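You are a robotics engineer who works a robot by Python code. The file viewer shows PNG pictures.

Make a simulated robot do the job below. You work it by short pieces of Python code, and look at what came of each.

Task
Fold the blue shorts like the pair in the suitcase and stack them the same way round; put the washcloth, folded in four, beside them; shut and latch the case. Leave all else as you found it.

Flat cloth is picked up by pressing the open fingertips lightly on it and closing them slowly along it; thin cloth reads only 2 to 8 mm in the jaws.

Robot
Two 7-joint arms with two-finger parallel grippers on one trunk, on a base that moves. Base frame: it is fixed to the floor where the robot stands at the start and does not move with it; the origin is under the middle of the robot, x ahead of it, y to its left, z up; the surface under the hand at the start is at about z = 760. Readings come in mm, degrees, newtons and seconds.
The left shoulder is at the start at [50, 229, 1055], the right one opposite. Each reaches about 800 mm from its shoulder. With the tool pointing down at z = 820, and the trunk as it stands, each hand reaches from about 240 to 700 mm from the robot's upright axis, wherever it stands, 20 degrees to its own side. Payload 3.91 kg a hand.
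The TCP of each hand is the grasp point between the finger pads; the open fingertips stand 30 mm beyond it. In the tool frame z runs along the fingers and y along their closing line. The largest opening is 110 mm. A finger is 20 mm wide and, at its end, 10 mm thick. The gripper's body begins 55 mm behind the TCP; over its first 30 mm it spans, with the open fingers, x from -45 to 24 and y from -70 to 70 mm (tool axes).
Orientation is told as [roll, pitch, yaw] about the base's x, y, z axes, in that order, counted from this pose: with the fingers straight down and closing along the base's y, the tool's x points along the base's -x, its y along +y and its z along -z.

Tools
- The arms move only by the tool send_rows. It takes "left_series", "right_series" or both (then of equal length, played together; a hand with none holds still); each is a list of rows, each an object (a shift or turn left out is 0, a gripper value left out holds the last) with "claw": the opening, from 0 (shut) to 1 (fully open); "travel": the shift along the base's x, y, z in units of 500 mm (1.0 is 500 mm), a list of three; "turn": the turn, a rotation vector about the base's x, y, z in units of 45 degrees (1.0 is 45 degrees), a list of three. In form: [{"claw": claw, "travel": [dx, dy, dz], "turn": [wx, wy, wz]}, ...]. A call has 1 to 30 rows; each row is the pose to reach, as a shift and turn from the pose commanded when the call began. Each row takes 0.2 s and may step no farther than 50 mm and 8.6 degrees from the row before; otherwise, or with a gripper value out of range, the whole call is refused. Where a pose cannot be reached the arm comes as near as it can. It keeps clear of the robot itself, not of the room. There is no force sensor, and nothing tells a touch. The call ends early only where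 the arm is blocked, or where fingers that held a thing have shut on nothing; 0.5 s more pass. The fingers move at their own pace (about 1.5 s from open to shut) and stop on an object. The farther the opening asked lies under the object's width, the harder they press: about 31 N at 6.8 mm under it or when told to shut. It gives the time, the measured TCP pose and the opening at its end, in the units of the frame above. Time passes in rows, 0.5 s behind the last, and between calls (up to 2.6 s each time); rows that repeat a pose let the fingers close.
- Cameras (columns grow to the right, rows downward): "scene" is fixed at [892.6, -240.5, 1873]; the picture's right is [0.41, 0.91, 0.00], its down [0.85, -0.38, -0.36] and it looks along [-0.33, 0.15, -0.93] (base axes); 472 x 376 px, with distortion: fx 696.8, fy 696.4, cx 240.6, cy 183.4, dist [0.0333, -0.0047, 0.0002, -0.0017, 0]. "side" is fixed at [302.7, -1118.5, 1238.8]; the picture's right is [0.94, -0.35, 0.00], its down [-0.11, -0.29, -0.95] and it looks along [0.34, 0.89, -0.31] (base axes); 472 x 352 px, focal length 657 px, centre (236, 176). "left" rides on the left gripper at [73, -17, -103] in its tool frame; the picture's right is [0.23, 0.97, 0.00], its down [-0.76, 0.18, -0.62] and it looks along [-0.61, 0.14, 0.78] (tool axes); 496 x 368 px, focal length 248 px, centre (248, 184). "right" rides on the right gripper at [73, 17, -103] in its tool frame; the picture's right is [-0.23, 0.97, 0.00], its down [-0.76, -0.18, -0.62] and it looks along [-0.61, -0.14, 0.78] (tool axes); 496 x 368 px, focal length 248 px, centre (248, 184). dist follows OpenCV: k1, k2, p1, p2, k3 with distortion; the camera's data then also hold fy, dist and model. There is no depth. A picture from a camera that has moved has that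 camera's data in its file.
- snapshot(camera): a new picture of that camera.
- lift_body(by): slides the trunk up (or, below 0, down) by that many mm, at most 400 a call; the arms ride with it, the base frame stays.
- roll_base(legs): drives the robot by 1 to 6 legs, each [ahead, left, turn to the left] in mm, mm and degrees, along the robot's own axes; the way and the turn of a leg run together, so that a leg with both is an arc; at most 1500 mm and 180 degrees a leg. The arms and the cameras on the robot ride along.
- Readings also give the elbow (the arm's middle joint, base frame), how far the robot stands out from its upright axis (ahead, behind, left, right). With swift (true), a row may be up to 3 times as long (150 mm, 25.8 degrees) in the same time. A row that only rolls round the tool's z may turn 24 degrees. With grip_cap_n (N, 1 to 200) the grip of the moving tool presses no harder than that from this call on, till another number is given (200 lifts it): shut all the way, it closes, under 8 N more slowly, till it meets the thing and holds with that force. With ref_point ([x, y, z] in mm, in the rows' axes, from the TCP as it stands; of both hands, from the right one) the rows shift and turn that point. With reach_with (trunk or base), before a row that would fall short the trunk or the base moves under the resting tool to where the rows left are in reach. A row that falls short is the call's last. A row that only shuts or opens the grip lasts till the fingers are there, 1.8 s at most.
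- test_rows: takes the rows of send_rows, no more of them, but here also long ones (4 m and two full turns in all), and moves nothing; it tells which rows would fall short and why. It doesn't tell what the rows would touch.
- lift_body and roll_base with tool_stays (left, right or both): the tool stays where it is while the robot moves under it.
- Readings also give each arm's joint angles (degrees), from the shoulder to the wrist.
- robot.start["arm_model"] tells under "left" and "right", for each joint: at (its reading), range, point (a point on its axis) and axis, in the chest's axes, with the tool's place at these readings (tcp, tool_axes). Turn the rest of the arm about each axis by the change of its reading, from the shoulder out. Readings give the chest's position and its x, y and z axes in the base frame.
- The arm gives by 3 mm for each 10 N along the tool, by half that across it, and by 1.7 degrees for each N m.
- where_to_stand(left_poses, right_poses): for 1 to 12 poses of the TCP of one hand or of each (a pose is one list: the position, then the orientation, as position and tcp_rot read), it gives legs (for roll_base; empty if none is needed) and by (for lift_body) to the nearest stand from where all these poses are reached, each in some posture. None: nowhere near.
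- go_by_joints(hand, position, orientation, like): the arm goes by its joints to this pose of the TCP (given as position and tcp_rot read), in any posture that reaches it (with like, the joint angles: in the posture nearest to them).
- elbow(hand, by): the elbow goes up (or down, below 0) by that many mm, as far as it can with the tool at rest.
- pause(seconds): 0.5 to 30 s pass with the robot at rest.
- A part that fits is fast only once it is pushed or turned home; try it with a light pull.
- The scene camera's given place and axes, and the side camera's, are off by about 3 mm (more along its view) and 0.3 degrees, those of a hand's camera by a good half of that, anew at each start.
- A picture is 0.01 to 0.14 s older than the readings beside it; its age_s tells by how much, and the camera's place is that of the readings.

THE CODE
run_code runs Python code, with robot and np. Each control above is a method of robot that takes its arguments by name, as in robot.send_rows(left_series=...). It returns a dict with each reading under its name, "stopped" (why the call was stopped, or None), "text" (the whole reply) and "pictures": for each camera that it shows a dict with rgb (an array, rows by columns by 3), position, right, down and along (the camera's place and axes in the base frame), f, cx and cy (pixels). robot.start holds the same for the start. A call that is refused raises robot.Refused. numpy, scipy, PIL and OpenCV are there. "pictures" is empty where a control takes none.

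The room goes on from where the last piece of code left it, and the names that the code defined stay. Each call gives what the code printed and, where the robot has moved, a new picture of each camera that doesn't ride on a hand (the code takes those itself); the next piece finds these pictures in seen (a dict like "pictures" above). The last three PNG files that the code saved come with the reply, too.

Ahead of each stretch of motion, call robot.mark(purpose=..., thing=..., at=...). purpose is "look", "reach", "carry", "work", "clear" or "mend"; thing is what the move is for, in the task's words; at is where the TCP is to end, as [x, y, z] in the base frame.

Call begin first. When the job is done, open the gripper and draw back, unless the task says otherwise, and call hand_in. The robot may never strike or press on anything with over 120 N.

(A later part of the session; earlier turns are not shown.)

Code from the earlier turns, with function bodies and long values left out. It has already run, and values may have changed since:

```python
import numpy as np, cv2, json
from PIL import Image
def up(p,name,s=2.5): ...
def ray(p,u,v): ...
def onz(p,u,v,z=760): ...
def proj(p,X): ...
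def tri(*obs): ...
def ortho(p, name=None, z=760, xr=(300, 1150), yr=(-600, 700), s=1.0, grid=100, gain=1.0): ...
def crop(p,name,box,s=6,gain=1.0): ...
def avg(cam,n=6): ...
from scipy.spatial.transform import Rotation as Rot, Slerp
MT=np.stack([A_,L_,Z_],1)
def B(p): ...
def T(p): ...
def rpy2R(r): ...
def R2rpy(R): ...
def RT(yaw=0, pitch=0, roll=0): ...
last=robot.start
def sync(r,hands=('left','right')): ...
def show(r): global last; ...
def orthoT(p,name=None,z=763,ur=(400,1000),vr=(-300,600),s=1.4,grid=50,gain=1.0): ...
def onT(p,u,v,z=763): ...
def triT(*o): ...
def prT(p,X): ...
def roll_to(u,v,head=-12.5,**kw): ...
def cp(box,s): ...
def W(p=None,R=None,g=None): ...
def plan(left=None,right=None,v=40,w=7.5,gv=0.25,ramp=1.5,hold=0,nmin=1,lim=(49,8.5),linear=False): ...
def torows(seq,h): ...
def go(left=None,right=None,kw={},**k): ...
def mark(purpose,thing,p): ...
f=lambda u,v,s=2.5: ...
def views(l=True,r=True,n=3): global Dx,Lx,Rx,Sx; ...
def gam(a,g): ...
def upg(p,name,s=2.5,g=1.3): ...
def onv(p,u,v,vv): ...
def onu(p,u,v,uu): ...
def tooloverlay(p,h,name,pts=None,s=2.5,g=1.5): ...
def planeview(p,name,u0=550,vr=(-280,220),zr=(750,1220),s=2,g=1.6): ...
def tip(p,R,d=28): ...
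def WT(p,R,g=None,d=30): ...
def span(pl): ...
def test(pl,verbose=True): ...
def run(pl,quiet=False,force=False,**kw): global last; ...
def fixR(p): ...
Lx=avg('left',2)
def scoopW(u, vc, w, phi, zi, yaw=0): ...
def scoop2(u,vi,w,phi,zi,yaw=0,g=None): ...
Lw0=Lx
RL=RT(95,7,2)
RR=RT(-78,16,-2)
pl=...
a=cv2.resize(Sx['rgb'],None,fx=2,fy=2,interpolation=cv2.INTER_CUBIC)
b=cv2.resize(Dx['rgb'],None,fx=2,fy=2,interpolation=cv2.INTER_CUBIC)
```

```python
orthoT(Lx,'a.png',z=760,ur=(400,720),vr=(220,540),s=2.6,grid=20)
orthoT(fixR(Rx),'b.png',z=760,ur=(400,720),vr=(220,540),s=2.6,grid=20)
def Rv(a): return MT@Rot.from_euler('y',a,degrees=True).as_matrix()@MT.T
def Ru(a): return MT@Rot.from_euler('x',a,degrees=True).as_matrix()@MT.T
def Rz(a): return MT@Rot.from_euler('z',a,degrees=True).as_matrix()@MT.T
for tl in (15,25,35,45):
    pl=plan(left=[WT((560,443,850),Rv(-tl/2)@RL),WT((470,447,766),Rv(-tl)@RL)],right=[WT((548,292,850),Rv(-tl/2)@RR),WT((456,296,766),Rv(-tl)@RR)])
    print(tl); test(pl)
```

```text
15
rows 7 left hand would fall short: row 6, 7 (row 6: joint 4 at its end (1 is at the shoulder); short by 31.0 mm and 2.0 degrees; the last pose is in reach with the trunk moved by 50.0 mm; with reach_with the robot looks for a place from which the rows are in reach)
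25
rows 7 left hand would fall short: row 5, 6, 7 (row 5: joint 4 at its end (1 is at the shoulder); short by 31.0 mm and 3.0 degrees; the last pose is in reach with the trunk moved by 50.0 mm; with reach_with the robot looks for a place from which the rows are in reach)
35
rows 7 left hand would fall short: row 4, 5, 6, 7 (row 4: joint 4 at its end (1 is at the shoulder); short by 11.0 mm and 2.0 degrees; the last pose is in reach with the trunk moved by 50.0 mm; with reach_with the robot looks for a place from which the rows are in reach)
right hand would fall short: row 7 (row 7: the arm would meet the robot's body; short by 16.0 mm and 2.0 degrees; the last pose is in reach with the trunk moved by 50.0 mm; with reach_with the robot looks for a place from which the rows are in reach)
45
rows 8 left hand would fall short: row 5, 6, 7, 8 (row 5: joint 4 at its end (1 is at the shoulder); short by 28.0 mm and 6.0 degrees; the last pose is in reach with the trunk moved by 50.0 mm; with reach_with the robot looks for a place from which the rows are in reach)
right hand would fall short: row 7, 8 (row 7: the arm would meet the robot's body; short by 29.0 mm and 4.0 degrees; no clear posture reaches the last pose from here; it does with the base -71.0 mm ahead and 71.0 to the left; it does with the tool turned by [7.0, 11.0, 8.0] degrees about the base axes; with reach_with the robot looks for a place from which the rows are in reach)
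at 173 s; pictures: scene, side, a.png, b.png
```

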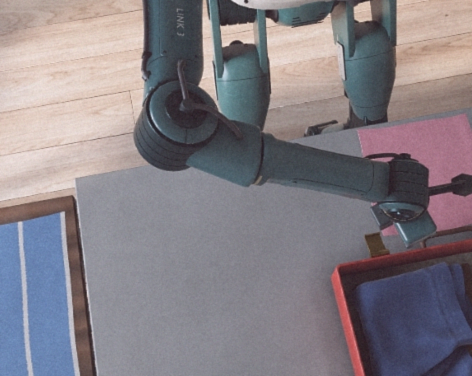

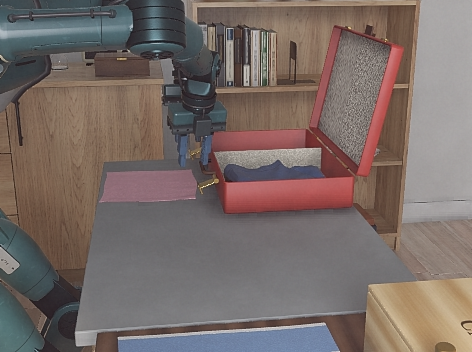

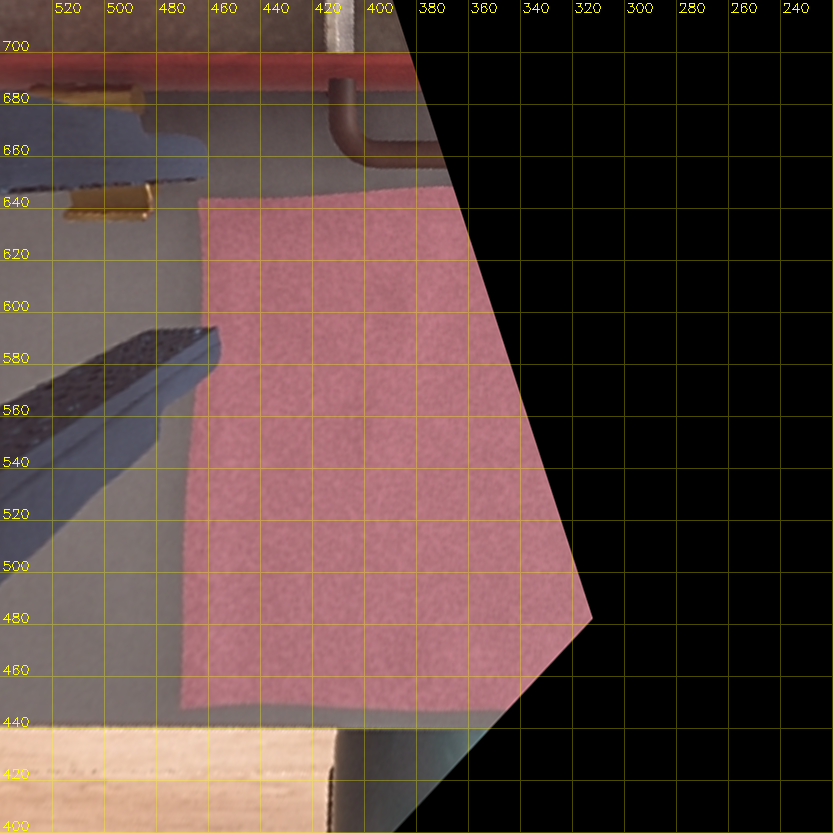

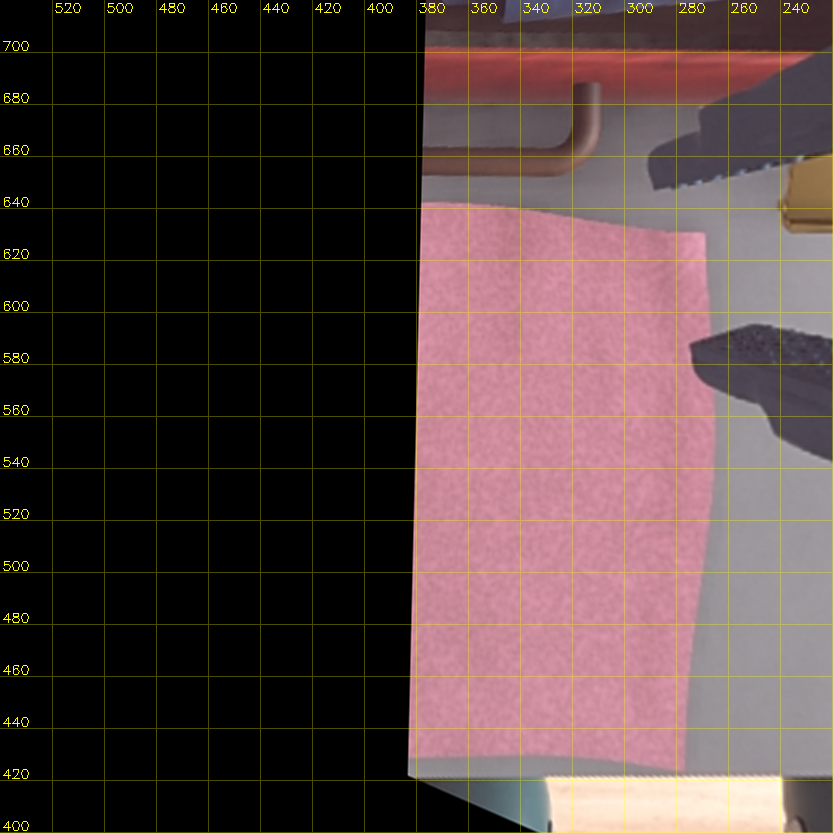

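```python
mark('reach','washcloth',(641,445,790))
r=robot.lift_body(by=70,tool_stays='both'); print(r['stopped']); show(r); sync(r)
for tl in (25,35,42):
    pl=plan(left=[WT((641,441,757),RL),WT((560,443,850),Rv(-tl/2)@RL),WT((465,447,766),Rv(-tl)@RL)],right=[WT((629,290,758),RR),WT((548,292,850),Rv(-tl/2)@RR),WT((450,296,766),Rv(-tl)@RR)])
    print(tl); test(pl)
```

```text
None
t=174.7 stop=None base=[250.0, 191.9, -11.8] (T [203. 241.]) chestz=1195
 left T=[637.  445.7 864.2] err=[ 0.3  1.  -0.6] rpyT=[ 2.   7.  94.9] w=36.1 q=[86, 48, -111, 102, -92, 62, -32] elbT=[ 473.  686. 1172.]
 right T=[633. 281. 863.] err=[ 0.3  0.8 -0.8] rpyT=[ -2.   16.1 -78.1] w=37.2 q=[87, 11, -114, 85, -80, 53, -33] elbT=[ 562.  -29. 1169.]
25
rows 11 left hand would fall short: row 10, 11 (row 10: joint 5 at its end (1 is at the shoulder); short by 15.0 mm and 1.0 degrees; another posture of the arm reaches the last pose; with reach_with the robot looks for a place from which the rows are in reach)
35
rows 11 left hand would fall short: row 9, 10, 11 (row 9: joint 4, 5 at its end (1 is at the shoulder); short by 12.0 mm and 2.0 degrees; another posture of the arm reaches the last pose; with reach_with the robot looks for a place from which the rows are in reach)
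42
rows 11 left hand would fall short: row 9, 10, 11 (row 9: joint 4, 5 at its end (1 is at the shoulder); short by 36.0 mm and 5.0 degrees; another posture of the arm reaches the last pose; with reach_with the robot looks for a place from which the rows are in reach)
right hand would fall short: row 10, 11 (row 10: the arm would meet the robot's body; short by 4.0 mm and 0.0 degrees; no clear posture reaches the last pose from here; it does with the base -71.0 mm ahead and 71.0 to the left; it does with the tool turned by [-2.0, 15.0, 1.0] degrees about the base axes; with reach_with the robot looks for a place from which the rows are in reach)
at 175 s; pictures: scene, side
```

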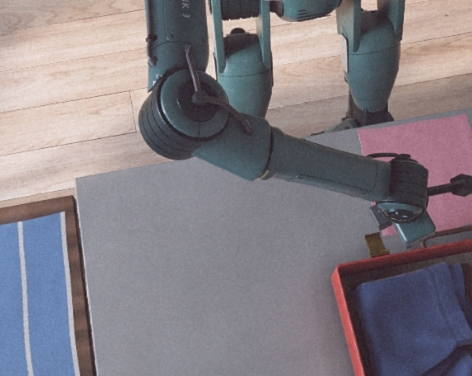

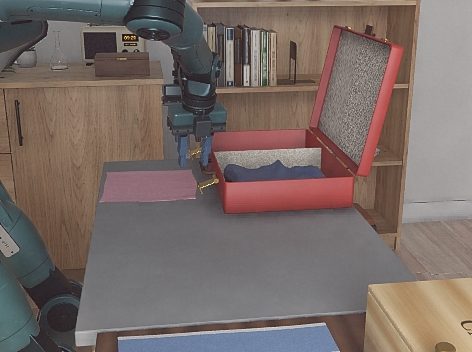

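```python
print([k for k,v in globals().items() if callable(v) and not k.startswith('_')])
am=robot.start['arm_model']
for h in ('left','right'):
    print(h,[j['range'] for j in am[h]['joints']] if 'joints' in am[h] else am[h])
for tl in (30,):
  for lean in (0,8,16):
    for yw in (-12,0,12):
        RLe=Rz(yw)@Rv(-tl)@Ru(-lean)@RL
        pl=plan(left=[WT((641,441,757),RL),WT((560,443,850),Rz(yw/2)@Rv(-tl/2)@Ru(-lean/2)@RL),WT((465,447,766),RLe)])
        print(tl,lean,yw,T(RLe[:,2]).round(2),end=' '); test(pl)
```

```text
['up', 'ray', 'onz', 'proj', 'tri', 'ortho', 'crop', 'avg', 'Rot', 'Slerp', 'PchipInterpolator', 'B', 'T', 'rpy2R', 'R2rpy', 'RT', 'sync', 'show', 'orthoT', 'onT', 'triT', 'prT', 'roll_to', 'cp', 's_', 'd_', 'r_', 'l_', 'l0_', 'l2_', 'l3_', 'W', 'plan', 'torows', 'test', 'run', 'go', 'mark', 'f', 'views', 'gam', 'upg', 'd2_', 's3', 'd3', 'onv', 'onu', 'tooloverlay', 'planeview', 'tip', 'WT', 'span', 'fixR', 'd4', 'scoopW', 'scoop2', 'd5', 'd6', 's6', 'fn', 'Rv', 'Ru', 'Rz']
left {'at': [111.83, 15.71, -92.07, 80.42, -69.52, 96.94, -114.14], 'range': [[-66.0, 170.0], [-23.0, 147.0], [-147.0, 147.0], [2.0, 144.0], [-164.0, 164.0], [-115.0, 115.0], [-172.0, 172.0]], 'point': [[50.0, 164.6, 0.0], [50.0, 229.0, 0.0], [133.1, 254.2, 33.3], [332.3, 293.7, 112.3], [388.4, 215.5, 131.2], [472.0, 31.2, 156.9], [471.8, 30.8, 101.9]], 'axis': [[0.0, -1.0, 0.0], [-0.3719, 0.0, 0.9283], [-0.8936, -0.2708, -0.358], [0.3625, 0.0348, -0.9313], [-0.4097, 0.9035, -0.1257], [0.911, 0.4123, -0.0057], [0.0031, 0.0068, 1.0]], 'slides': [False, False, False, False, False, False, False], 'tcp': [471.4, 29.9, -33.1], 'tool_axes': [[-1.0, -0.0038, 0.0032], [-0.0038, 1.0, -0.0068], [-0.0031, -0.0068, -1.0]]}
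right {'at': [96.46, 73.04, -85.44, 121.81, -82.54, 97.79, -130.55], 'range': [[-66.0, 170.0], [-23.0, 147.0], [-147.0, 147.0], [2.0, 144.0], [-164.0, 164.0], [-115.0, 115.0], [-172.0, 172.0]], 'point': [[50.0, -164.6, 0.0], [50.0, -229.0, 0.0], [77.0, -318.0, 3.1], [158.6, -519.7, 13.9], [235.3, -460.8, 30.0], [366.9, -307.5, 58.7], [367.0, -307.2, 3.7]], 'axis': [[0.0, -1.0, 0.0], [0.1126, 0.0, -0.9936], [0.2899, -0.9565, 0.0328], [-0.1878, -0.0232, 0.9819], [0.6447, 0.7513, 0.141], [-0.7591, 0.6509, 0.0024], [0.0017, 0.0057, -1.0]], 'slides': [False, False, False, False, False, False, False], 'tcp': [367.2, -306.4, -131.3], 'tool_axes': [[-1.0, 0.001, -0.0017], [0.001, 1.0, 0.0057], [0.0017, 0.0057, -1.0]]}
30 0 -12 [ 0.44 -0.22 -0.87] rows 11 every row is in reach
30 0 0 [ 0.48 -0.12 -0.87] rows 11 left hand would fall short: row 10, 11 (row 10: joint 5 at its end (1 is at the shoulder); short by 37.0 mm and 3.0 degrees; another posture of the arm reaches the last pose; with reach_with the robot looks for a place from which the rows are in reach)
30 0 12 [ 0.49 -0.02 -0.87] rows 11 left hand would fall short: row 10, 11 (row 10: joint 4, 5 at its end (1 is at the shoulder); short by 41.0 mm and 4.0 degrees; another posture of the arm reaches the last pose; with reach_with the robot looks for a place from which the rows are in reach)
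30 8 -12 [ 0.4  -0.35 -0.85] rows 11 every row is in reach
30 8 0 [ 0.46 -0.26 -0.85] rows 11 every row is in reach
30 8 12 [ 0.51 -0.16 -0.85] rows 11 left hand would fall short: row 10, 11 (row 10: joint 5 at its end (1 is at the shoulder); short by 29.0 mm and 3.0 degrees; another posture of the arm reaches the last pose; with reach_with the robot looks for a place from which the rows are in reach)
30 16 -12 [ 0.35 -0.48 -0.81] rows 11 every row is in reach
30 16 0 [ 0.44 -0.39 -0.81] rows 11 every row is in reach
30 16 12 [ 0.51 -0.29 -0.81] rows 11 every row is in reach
at 175 s; pictures: scene, side
```

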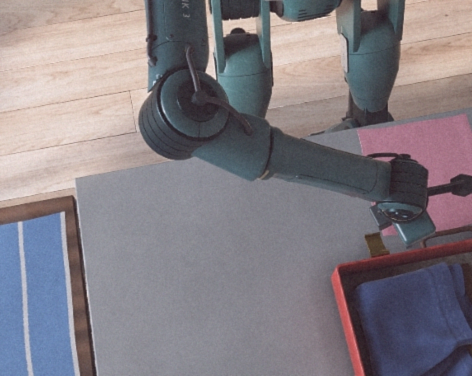

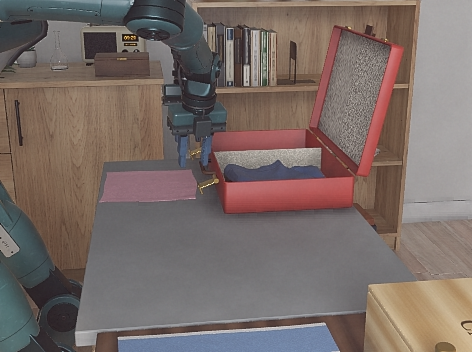

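```python
mark('reach','washcloth',tip((640,441,756),RL,30))
go(left=[WT((640,441,785),RL),WT((640,441,756),RL)],right=[WT((628,290,785),RR),WT((628,290,757.5),RR)],v=[30,14],hold=1)
views(n=2)
tooloverlay(Lx,'left','a.png',s=2)
tooloverlay(fixR(Rx),'right','b.png',s=2)
```

```text
t=175.9 stop=None base=[249.9, 191.9, -11.8] (T [202. 241.]) chestz=1195
 left T=[639.8 443.7 790.3] err=[-0.9 -1.   4.5] rpyT=[ 1.8  6.9 94.9] w=36.1 q=[77, 43, -113, 93, -97, 55, -33] elbT=[ 483.  667. 1134.]
 right T=[631.  282.3 795.7] err=[0.2 0.1 9.4] rpyT=[ -2.2  16.  -77.9] w=37.2 q=[78, 8, -116, 77, -83, 49, -36] elbT=[ 557.  -12. 1125.]
at 176 s; pictures: scene, side, a.png, b.png
```

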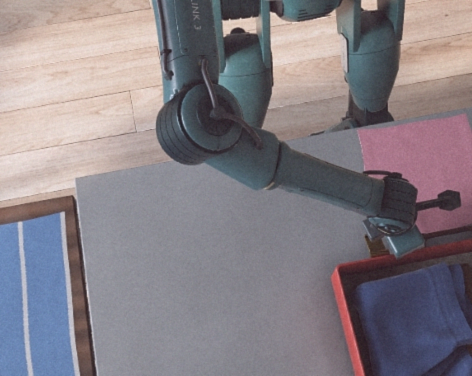

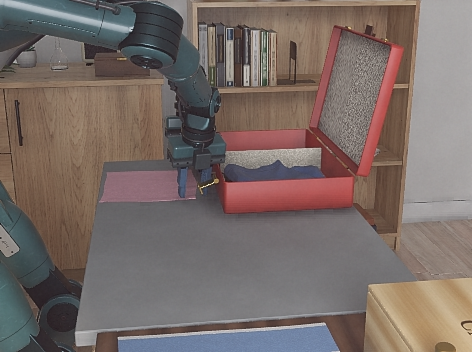

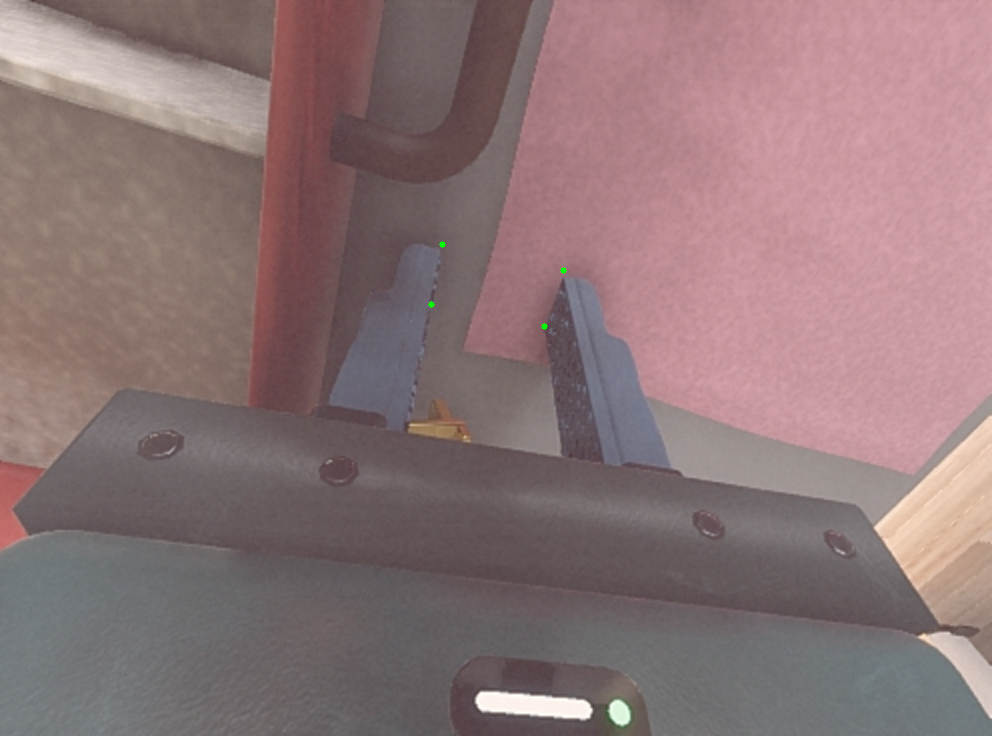

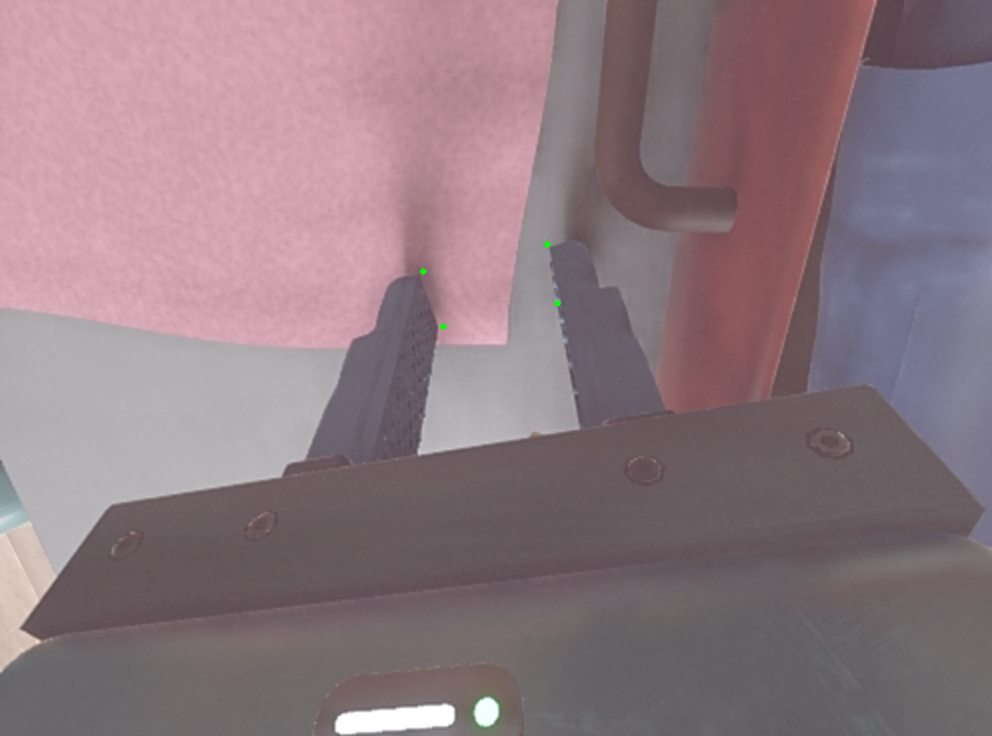

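```python
mark('work','washcloth',tip((639,441,758),RL,30))
go(left=[WT((640,441,757.5),RL,0.31),WT((639,441,758),RL,0.0)],right=[WT((628,290,764),RR,0.31),WT((627,290,764.5),RR,0.0)],v=[7,7],gv=0.055,hold=1,ramp=0.5)
views(n=2)
tooloverlay(Lx,'left','a.png',s=2)
tooloverlay(fixR(Rx),'right','b.png',s=2)
```

```text
t=179.0 stop=None base=[250.0, 191.9, -11.8] (T [203. 241.]) chestz=1195
 left T=[639.9 443.3 790.8] err=[ 0.2 -1.4  3. ] rpyT=[ 1.7  7.  94.9] w=2.3 q=[77, 43, -113, 94, -97, 55, -33] elbT=[ 483.  668. 1134.]
 right T=[629.9 282.5 796.6] err=[0.1 0.4 3.3] rpyT=[ -2.   16.1 -77.8] w=2.3 q=[79, 8, -116, 78, -84, 48, -36] elbT=[ 557.  -14. 1126.]
at 179 s; pictures: scene, side, a.png, b.png
```

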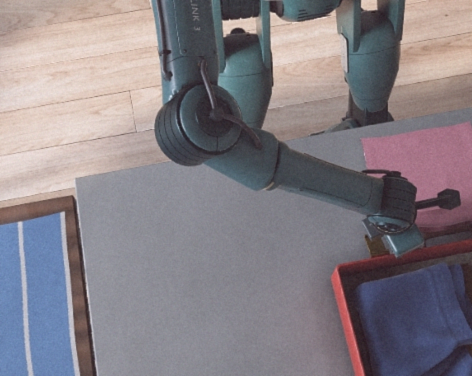

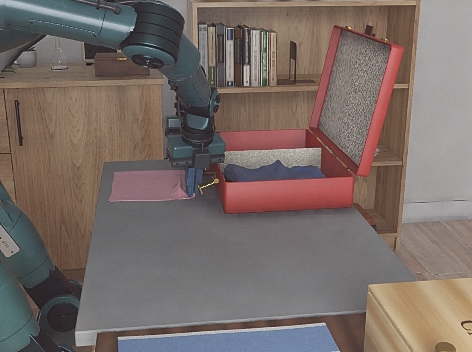

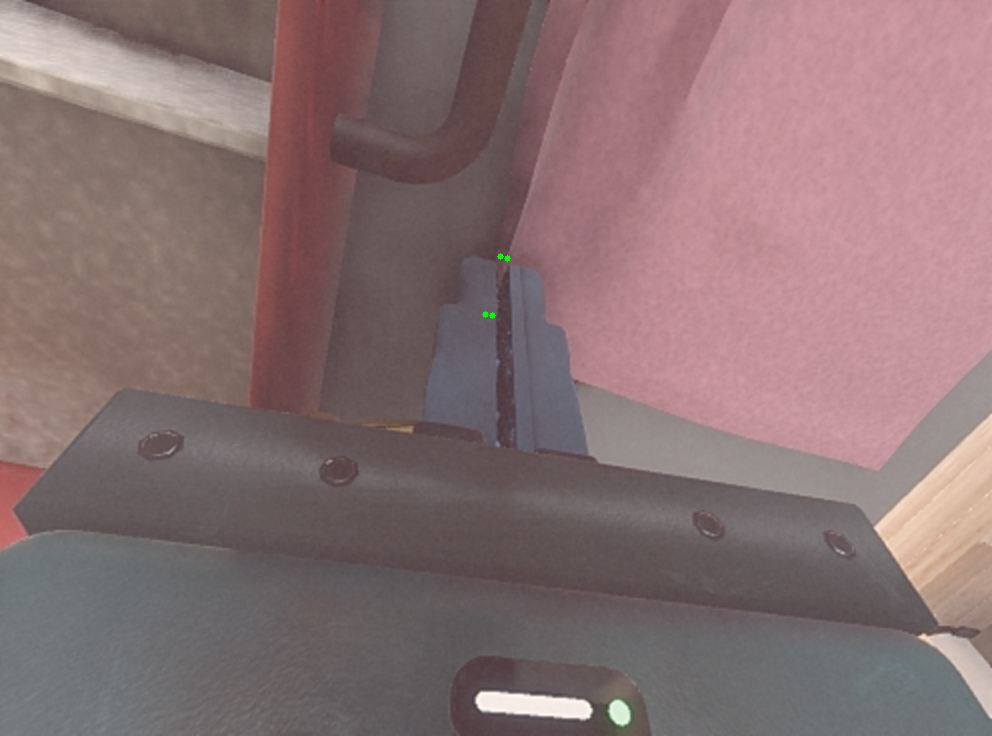

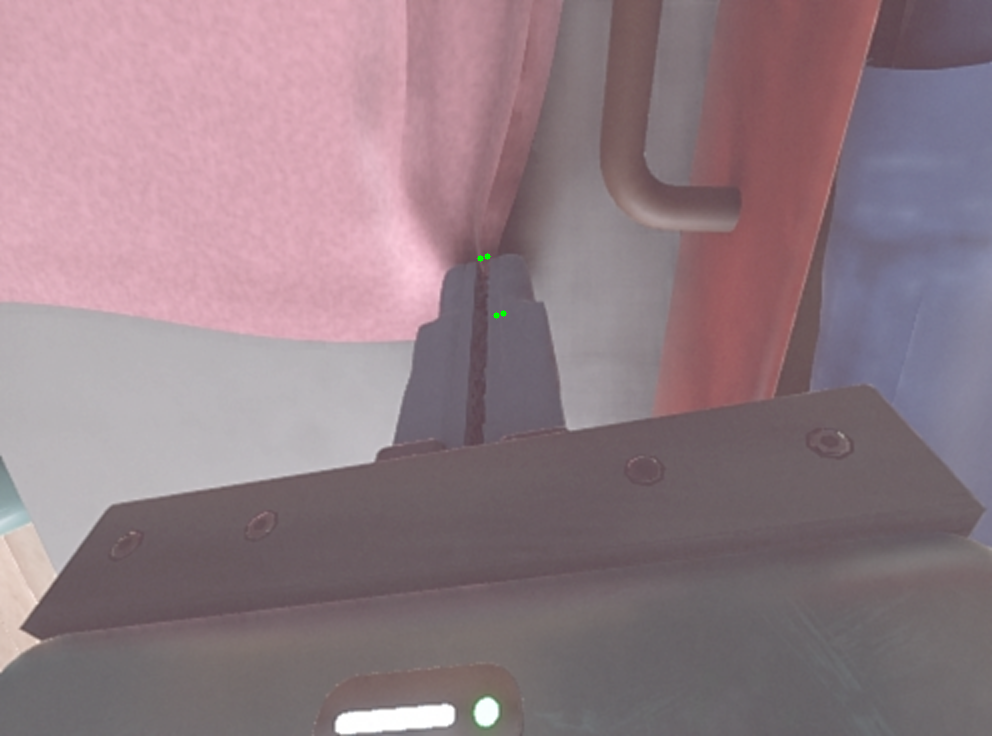

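```python
orthoT(Lx,'a.png',z=760,ur=(400,720),vr=(220,540),s=2.6,grid=20)
orthoT(fixR(Rx),'b.png',z=765,ur=(400,720),vr=(220,540),s=2.6,grid=20)
orthoT(Sx,'c.png',z=760,ur=(400,720),vr=(220,540),s=2.6,grid=20)
```

```text
at 179 s; pictures: a.png, b.png, c.png
```

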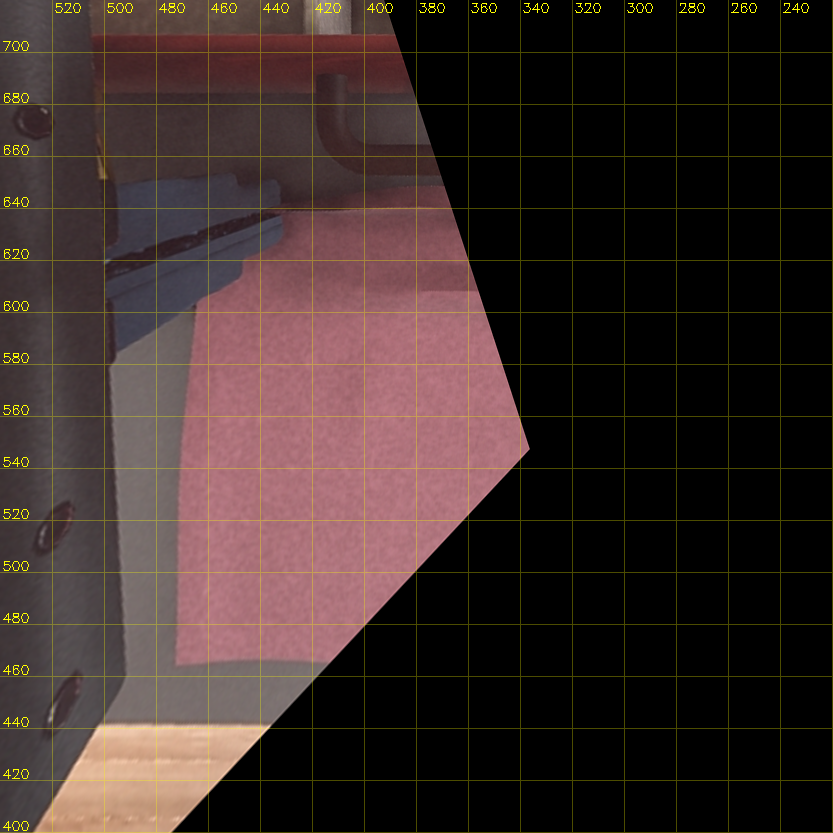

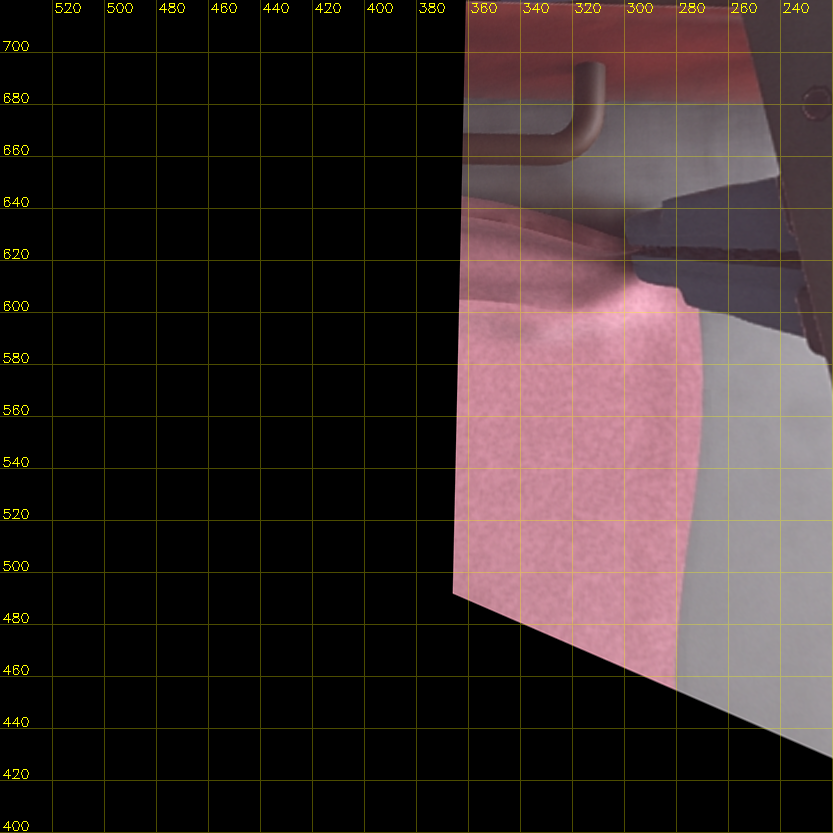

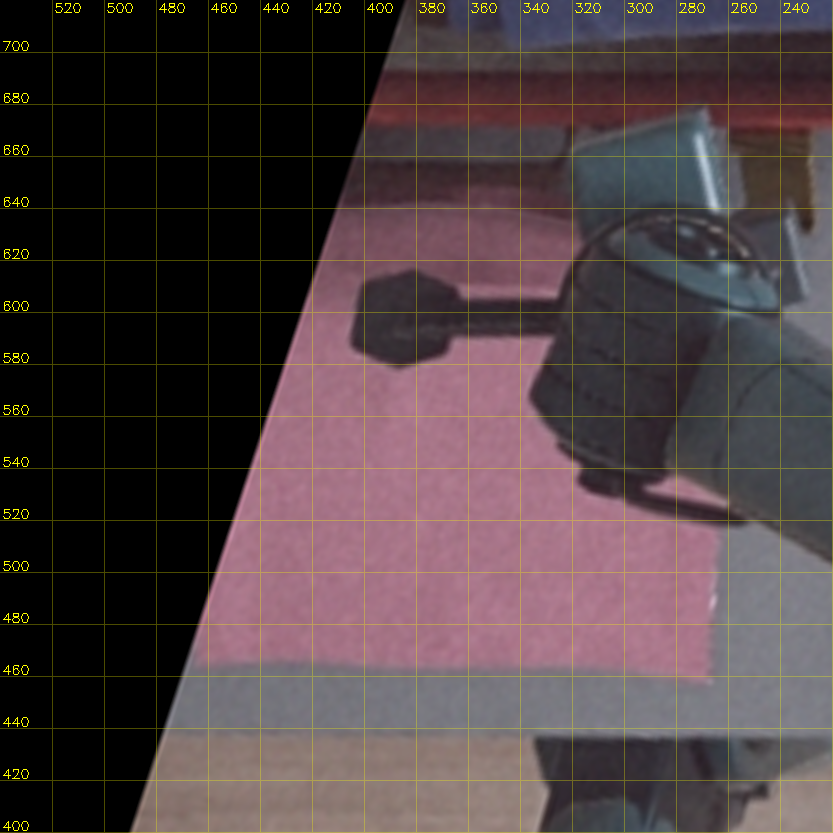

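```python
Lw=[];Rw=[]
for th in (25,55,90,125,155,172):
    s=(1-np.cos(np.radians(th)))/2; hgt=58*np.sin(np.radians(th)); k=th/172
    tl=32*k
    Lw.append(WT((639+(488-639)*s,441+8*s,761+hgt+8*s),Rz(-4*k)@Rv(-tl)@Ru(-6*k)@RL))
    Rw.append(WT((627+(476-627)*s,290+6.5*s,766+hgt+8*s),Rv(-tl)@RR))
pl=plan(left=Lw,right=Rw,v=24,hold=1); print(span(pl)); ok=test(pl)
if ok:
    mark('work','washcloth',Lw[-1]['p']); run(pl)
    views(n=2)
    tooloverlay(Lx,'left','a.png',s=2)
    tooloverlay(fixR(Rx),'right','b.png',s=2)
    crop(Dx,'c.png',(60,120,240,230),5)
```

```text
[152, 152, 153, 153, 153, 153, 153, 154, 154, 154, 154, 154]
rows 12 every row is in reach
t=183.9 stop=None base=[250.0, 191.9, -11.8] (T [203. 241.]) chestz=1195
 left T=[473.5 456.7 802.9] err=[-0.9 -0.1  0.7] rpyT=[-30.3  13.8  83.4] w=2.3 q=[-35, 41, -11, 135, -159, 55, -57] elbT=[132. 668. 991.]
 right T=[463.  288.5 808.7] err=[-0.7 -0.1  0.8] rpyT=[ 29.5   7.3 -71.4] w=2.3 q=[78, -2, -131, 119, -154, 74, 40] elbT=[ 554.   40. 1118.]
at 184 s; pictures: scene, side, a.png, b.png, c.png
```

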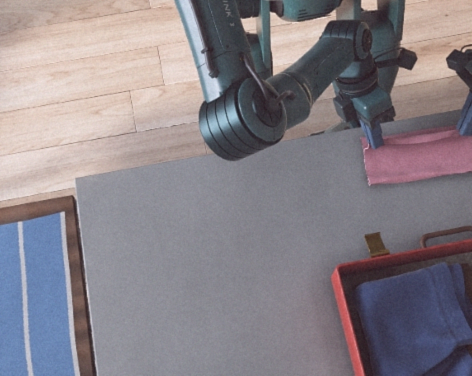

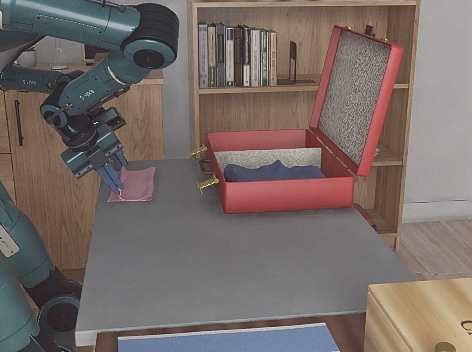

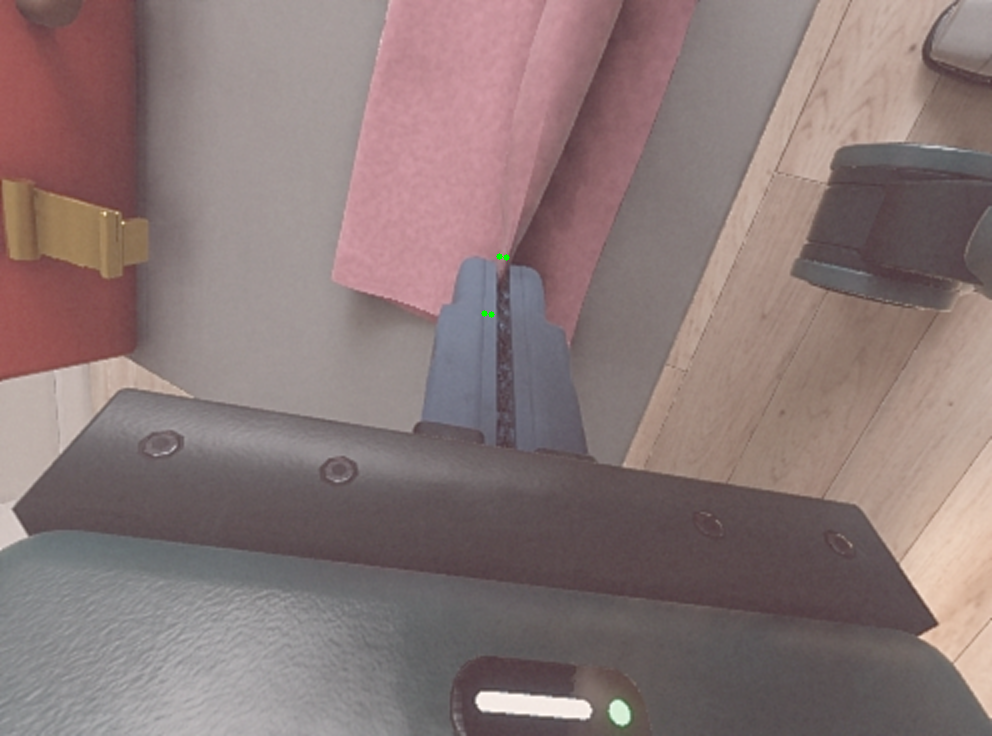

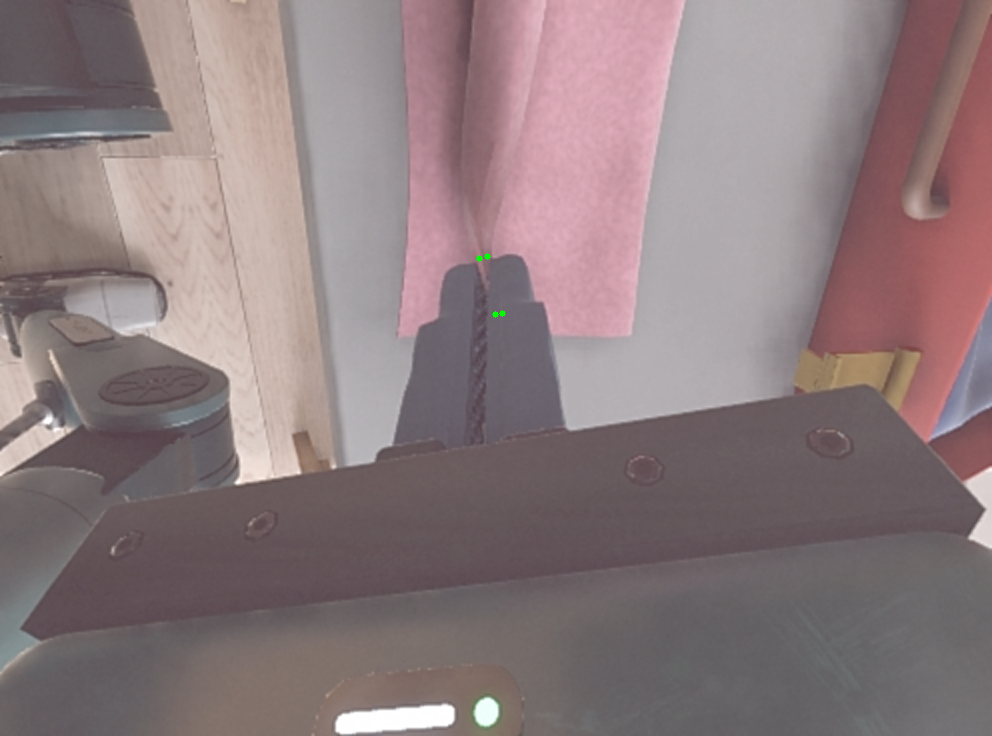

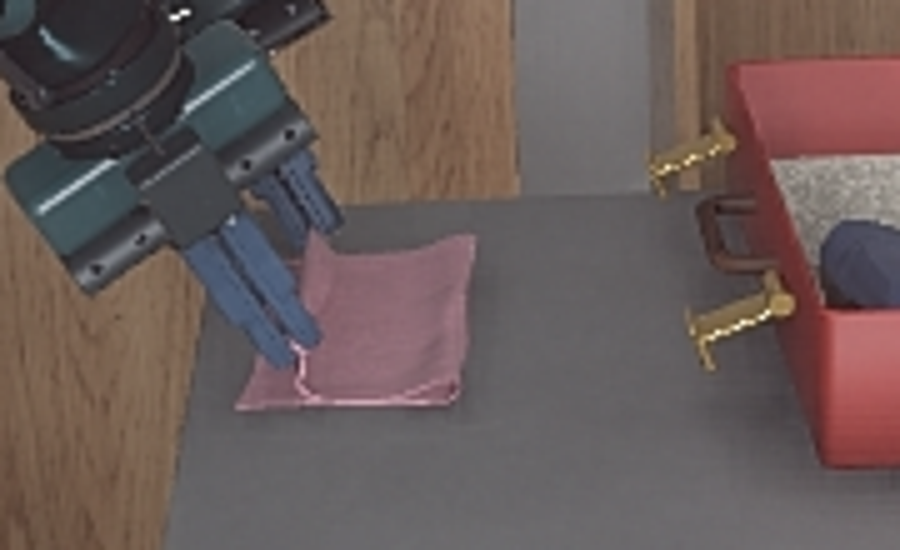

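```python
orthoT(Lx,'a.png',z=762,ur=(400,640),vr=(240,520),s=3,grid=20)
orthoT(fixR(Rx),'b.png',z=766,ur=(400,640),vr=(240,520),s=3,grid=20)
orthoT(Sx,'c.png',z=762,ur=(400,640),vr=(240,520),s=3,grid=20,gain=1.3)
```

```text
at 184 s; pictures: a.png, b.png, c.png
```

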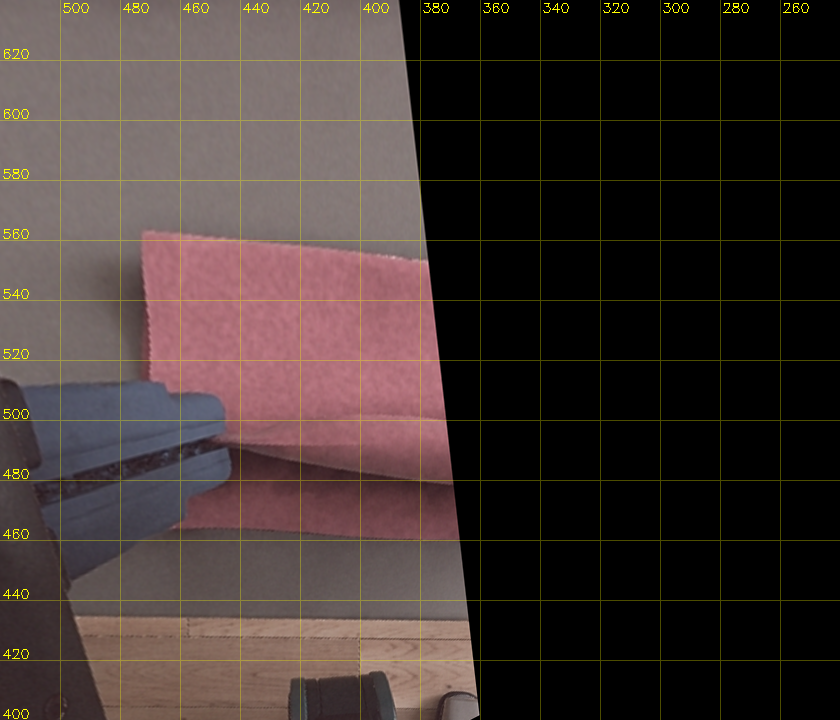

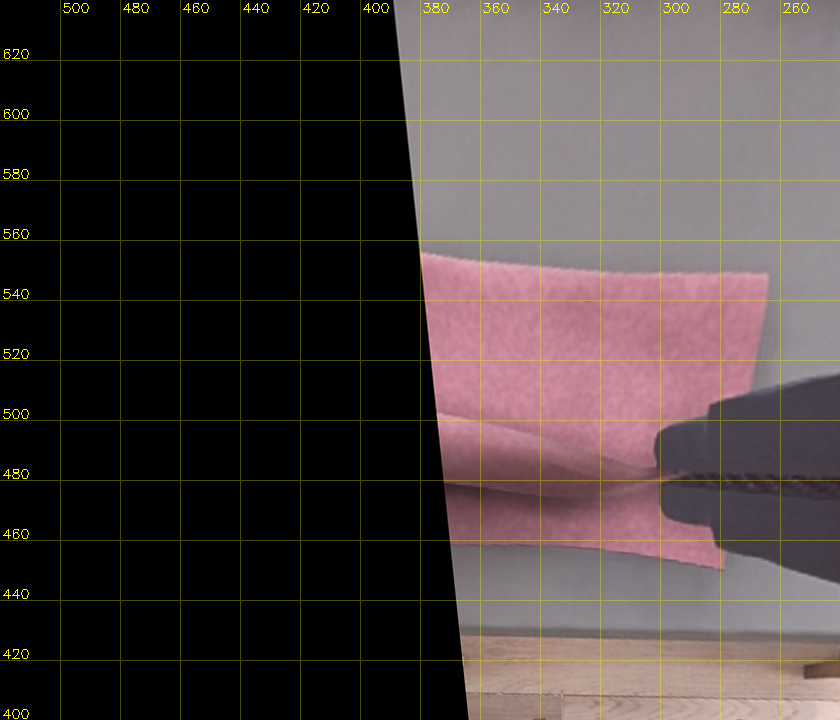

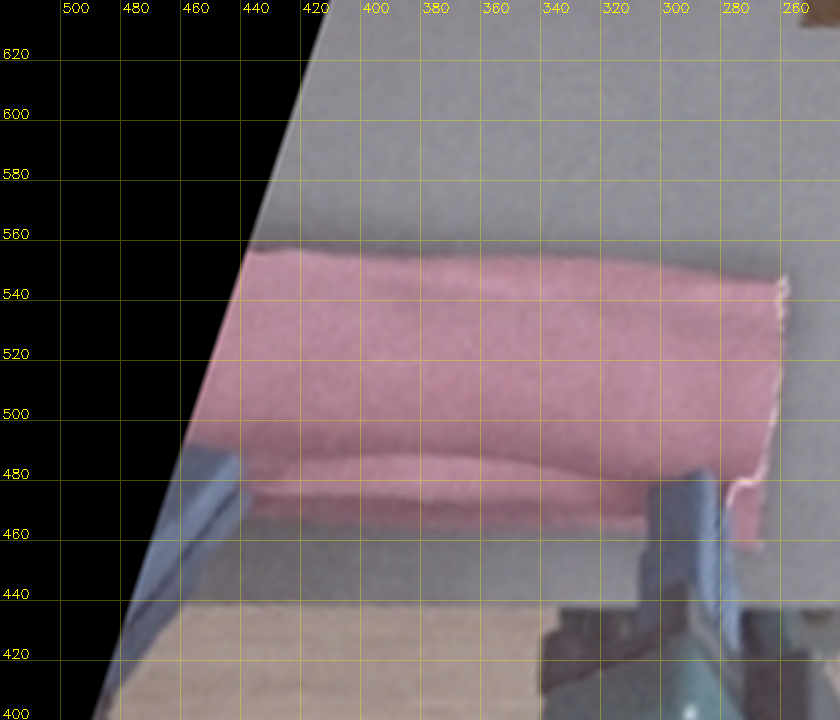

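```python
def RLk(t): return Rz(-4)@Rv(-t)@Ru(-6)@RL
def RRk(t): return Rv(-t)@RR
Lw=[WT((480,449,772.5),RLk(32),0.0),WT((474,449,775.5),RLk(28),0.13),WT((452,449,775),RLk(15),0.17),WT((452,452,825),RLk(5),0.25)]
Rw=[WT((468,296.5,776),RRk(32),0.0),WT((462,296.5,779),RRk(28),0.13),WT((441,296.5,778.5),RRk(15),0.17),WT((445,285,830),RRk(5),0.25)]
pl=plan(left=Lw,right=Rw,v=[9,8,12,30],gv=0.06,ramp=0.7); ok=test(pl)
if ok:
    mark('clear','washcloth',Lw[-1]['p']); run(pl)
    views(n=2)
    tooloverlay(Lx,'left','a.png',s=2)
    tooloverlay(fixR(Rx),'right','b.png',s=2)
    crop(Dx,'c.png',(60,120,240,230),5)
```

```text
rows 8 every row is in reach
t=186.5 stop=None base=[250.0, 191.9, -11.8] (T [203. 241.]) chestz=1195
 left T=[450.5 458.1 854.5] err=[-0.1 -0.9  0.3] rpyT=[-2.8 13.5 90. ] w=27.0 q=[-16, 44, -12, 140, -133, 94, -48] elbT=[209. 682. 974.]
 right T=[445.4 276.2 859. ] err=[ 0.1 -0.9  0.1] rpyT=[  2.8  14.8 -76.4] w=27.4 q=[89, 8, -122, 123, -118, 51, 21] elbT=[ 565.  -15. 1177.]
at 187 s; pictures: scene, side, a.png, b.png, c.png
```

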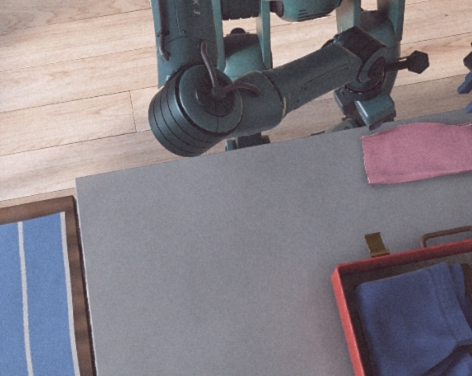

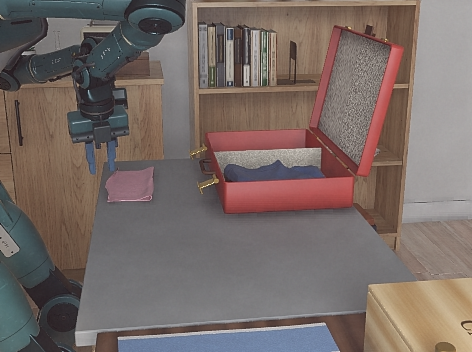

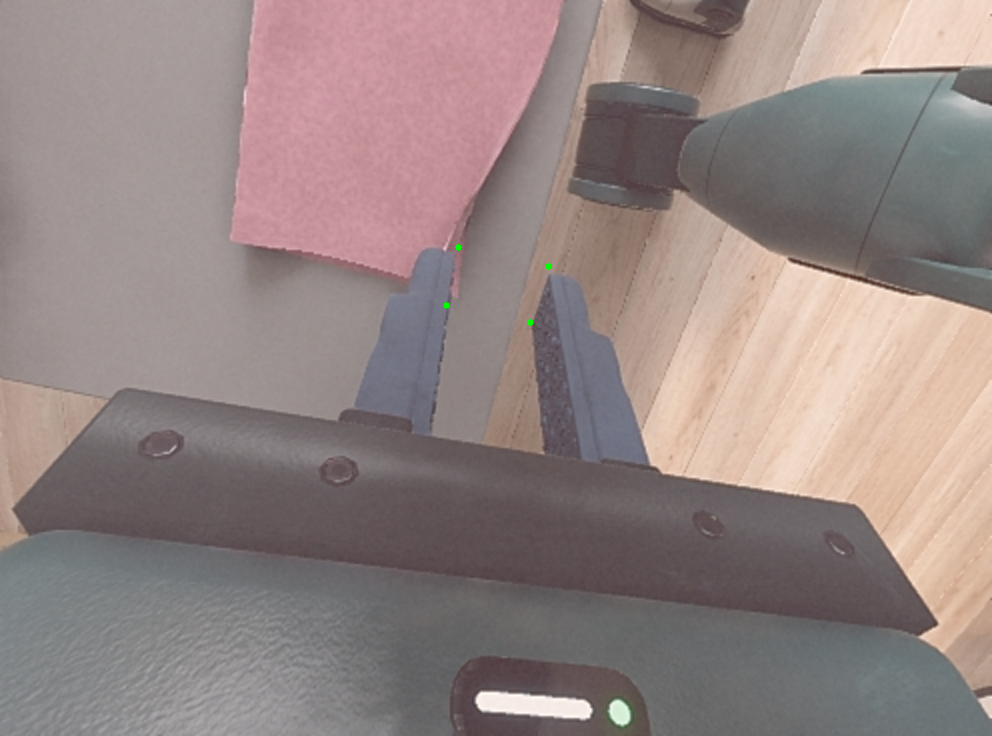

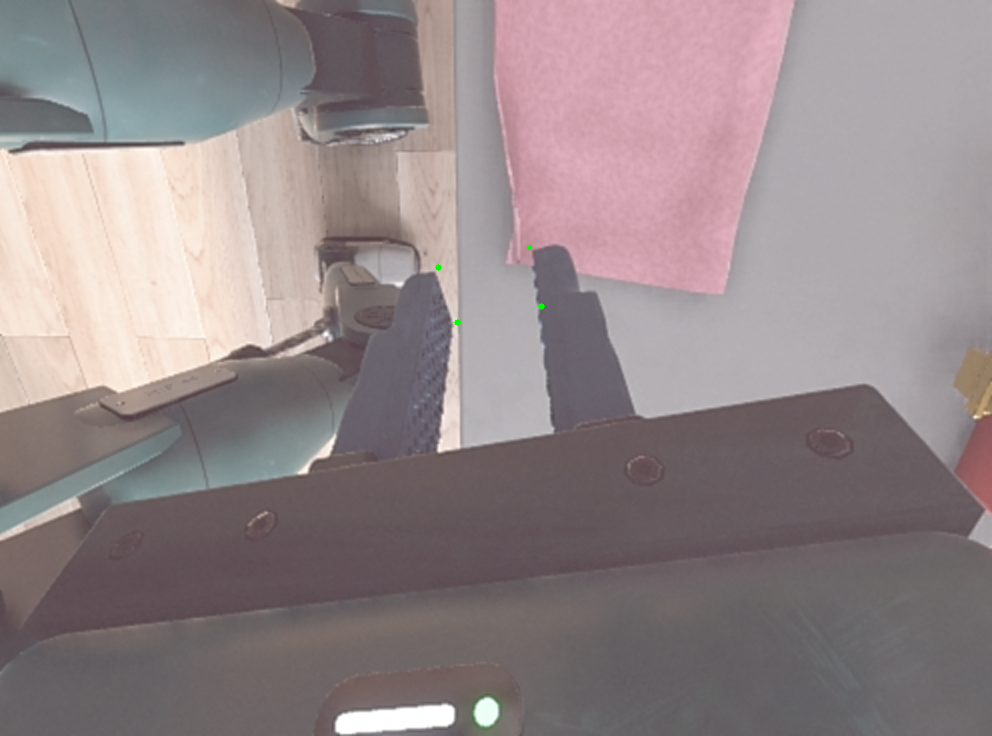

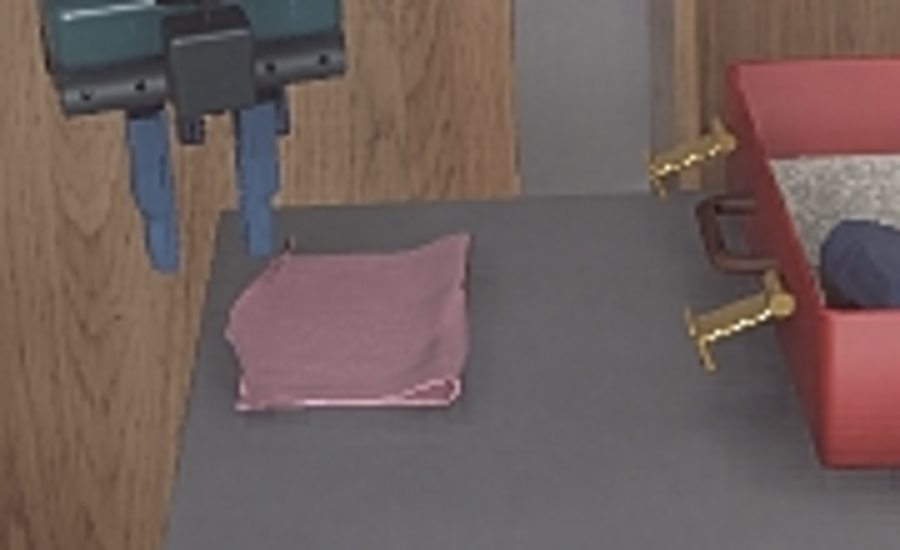

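```python
orthoT(Lx,'a.png',z=762,ur=(400,640),vr=(240,520),s=3.5,grid=20)
orthoT(fixR(Rx),'b.png',z=766,ur=(400,640),vr=(240,520),s=3.5,grid=20)
orthoT(Sx,'c.png',z=762,ur=(400,640),vr=(240,520),s=3.5,grid=20,gain=1.3)
L_half,R_half,S_half,D_half=Lx,Rx,Sx,Dx
```

```text
at 187 s; pictures: a.png, b.png, c.png
```

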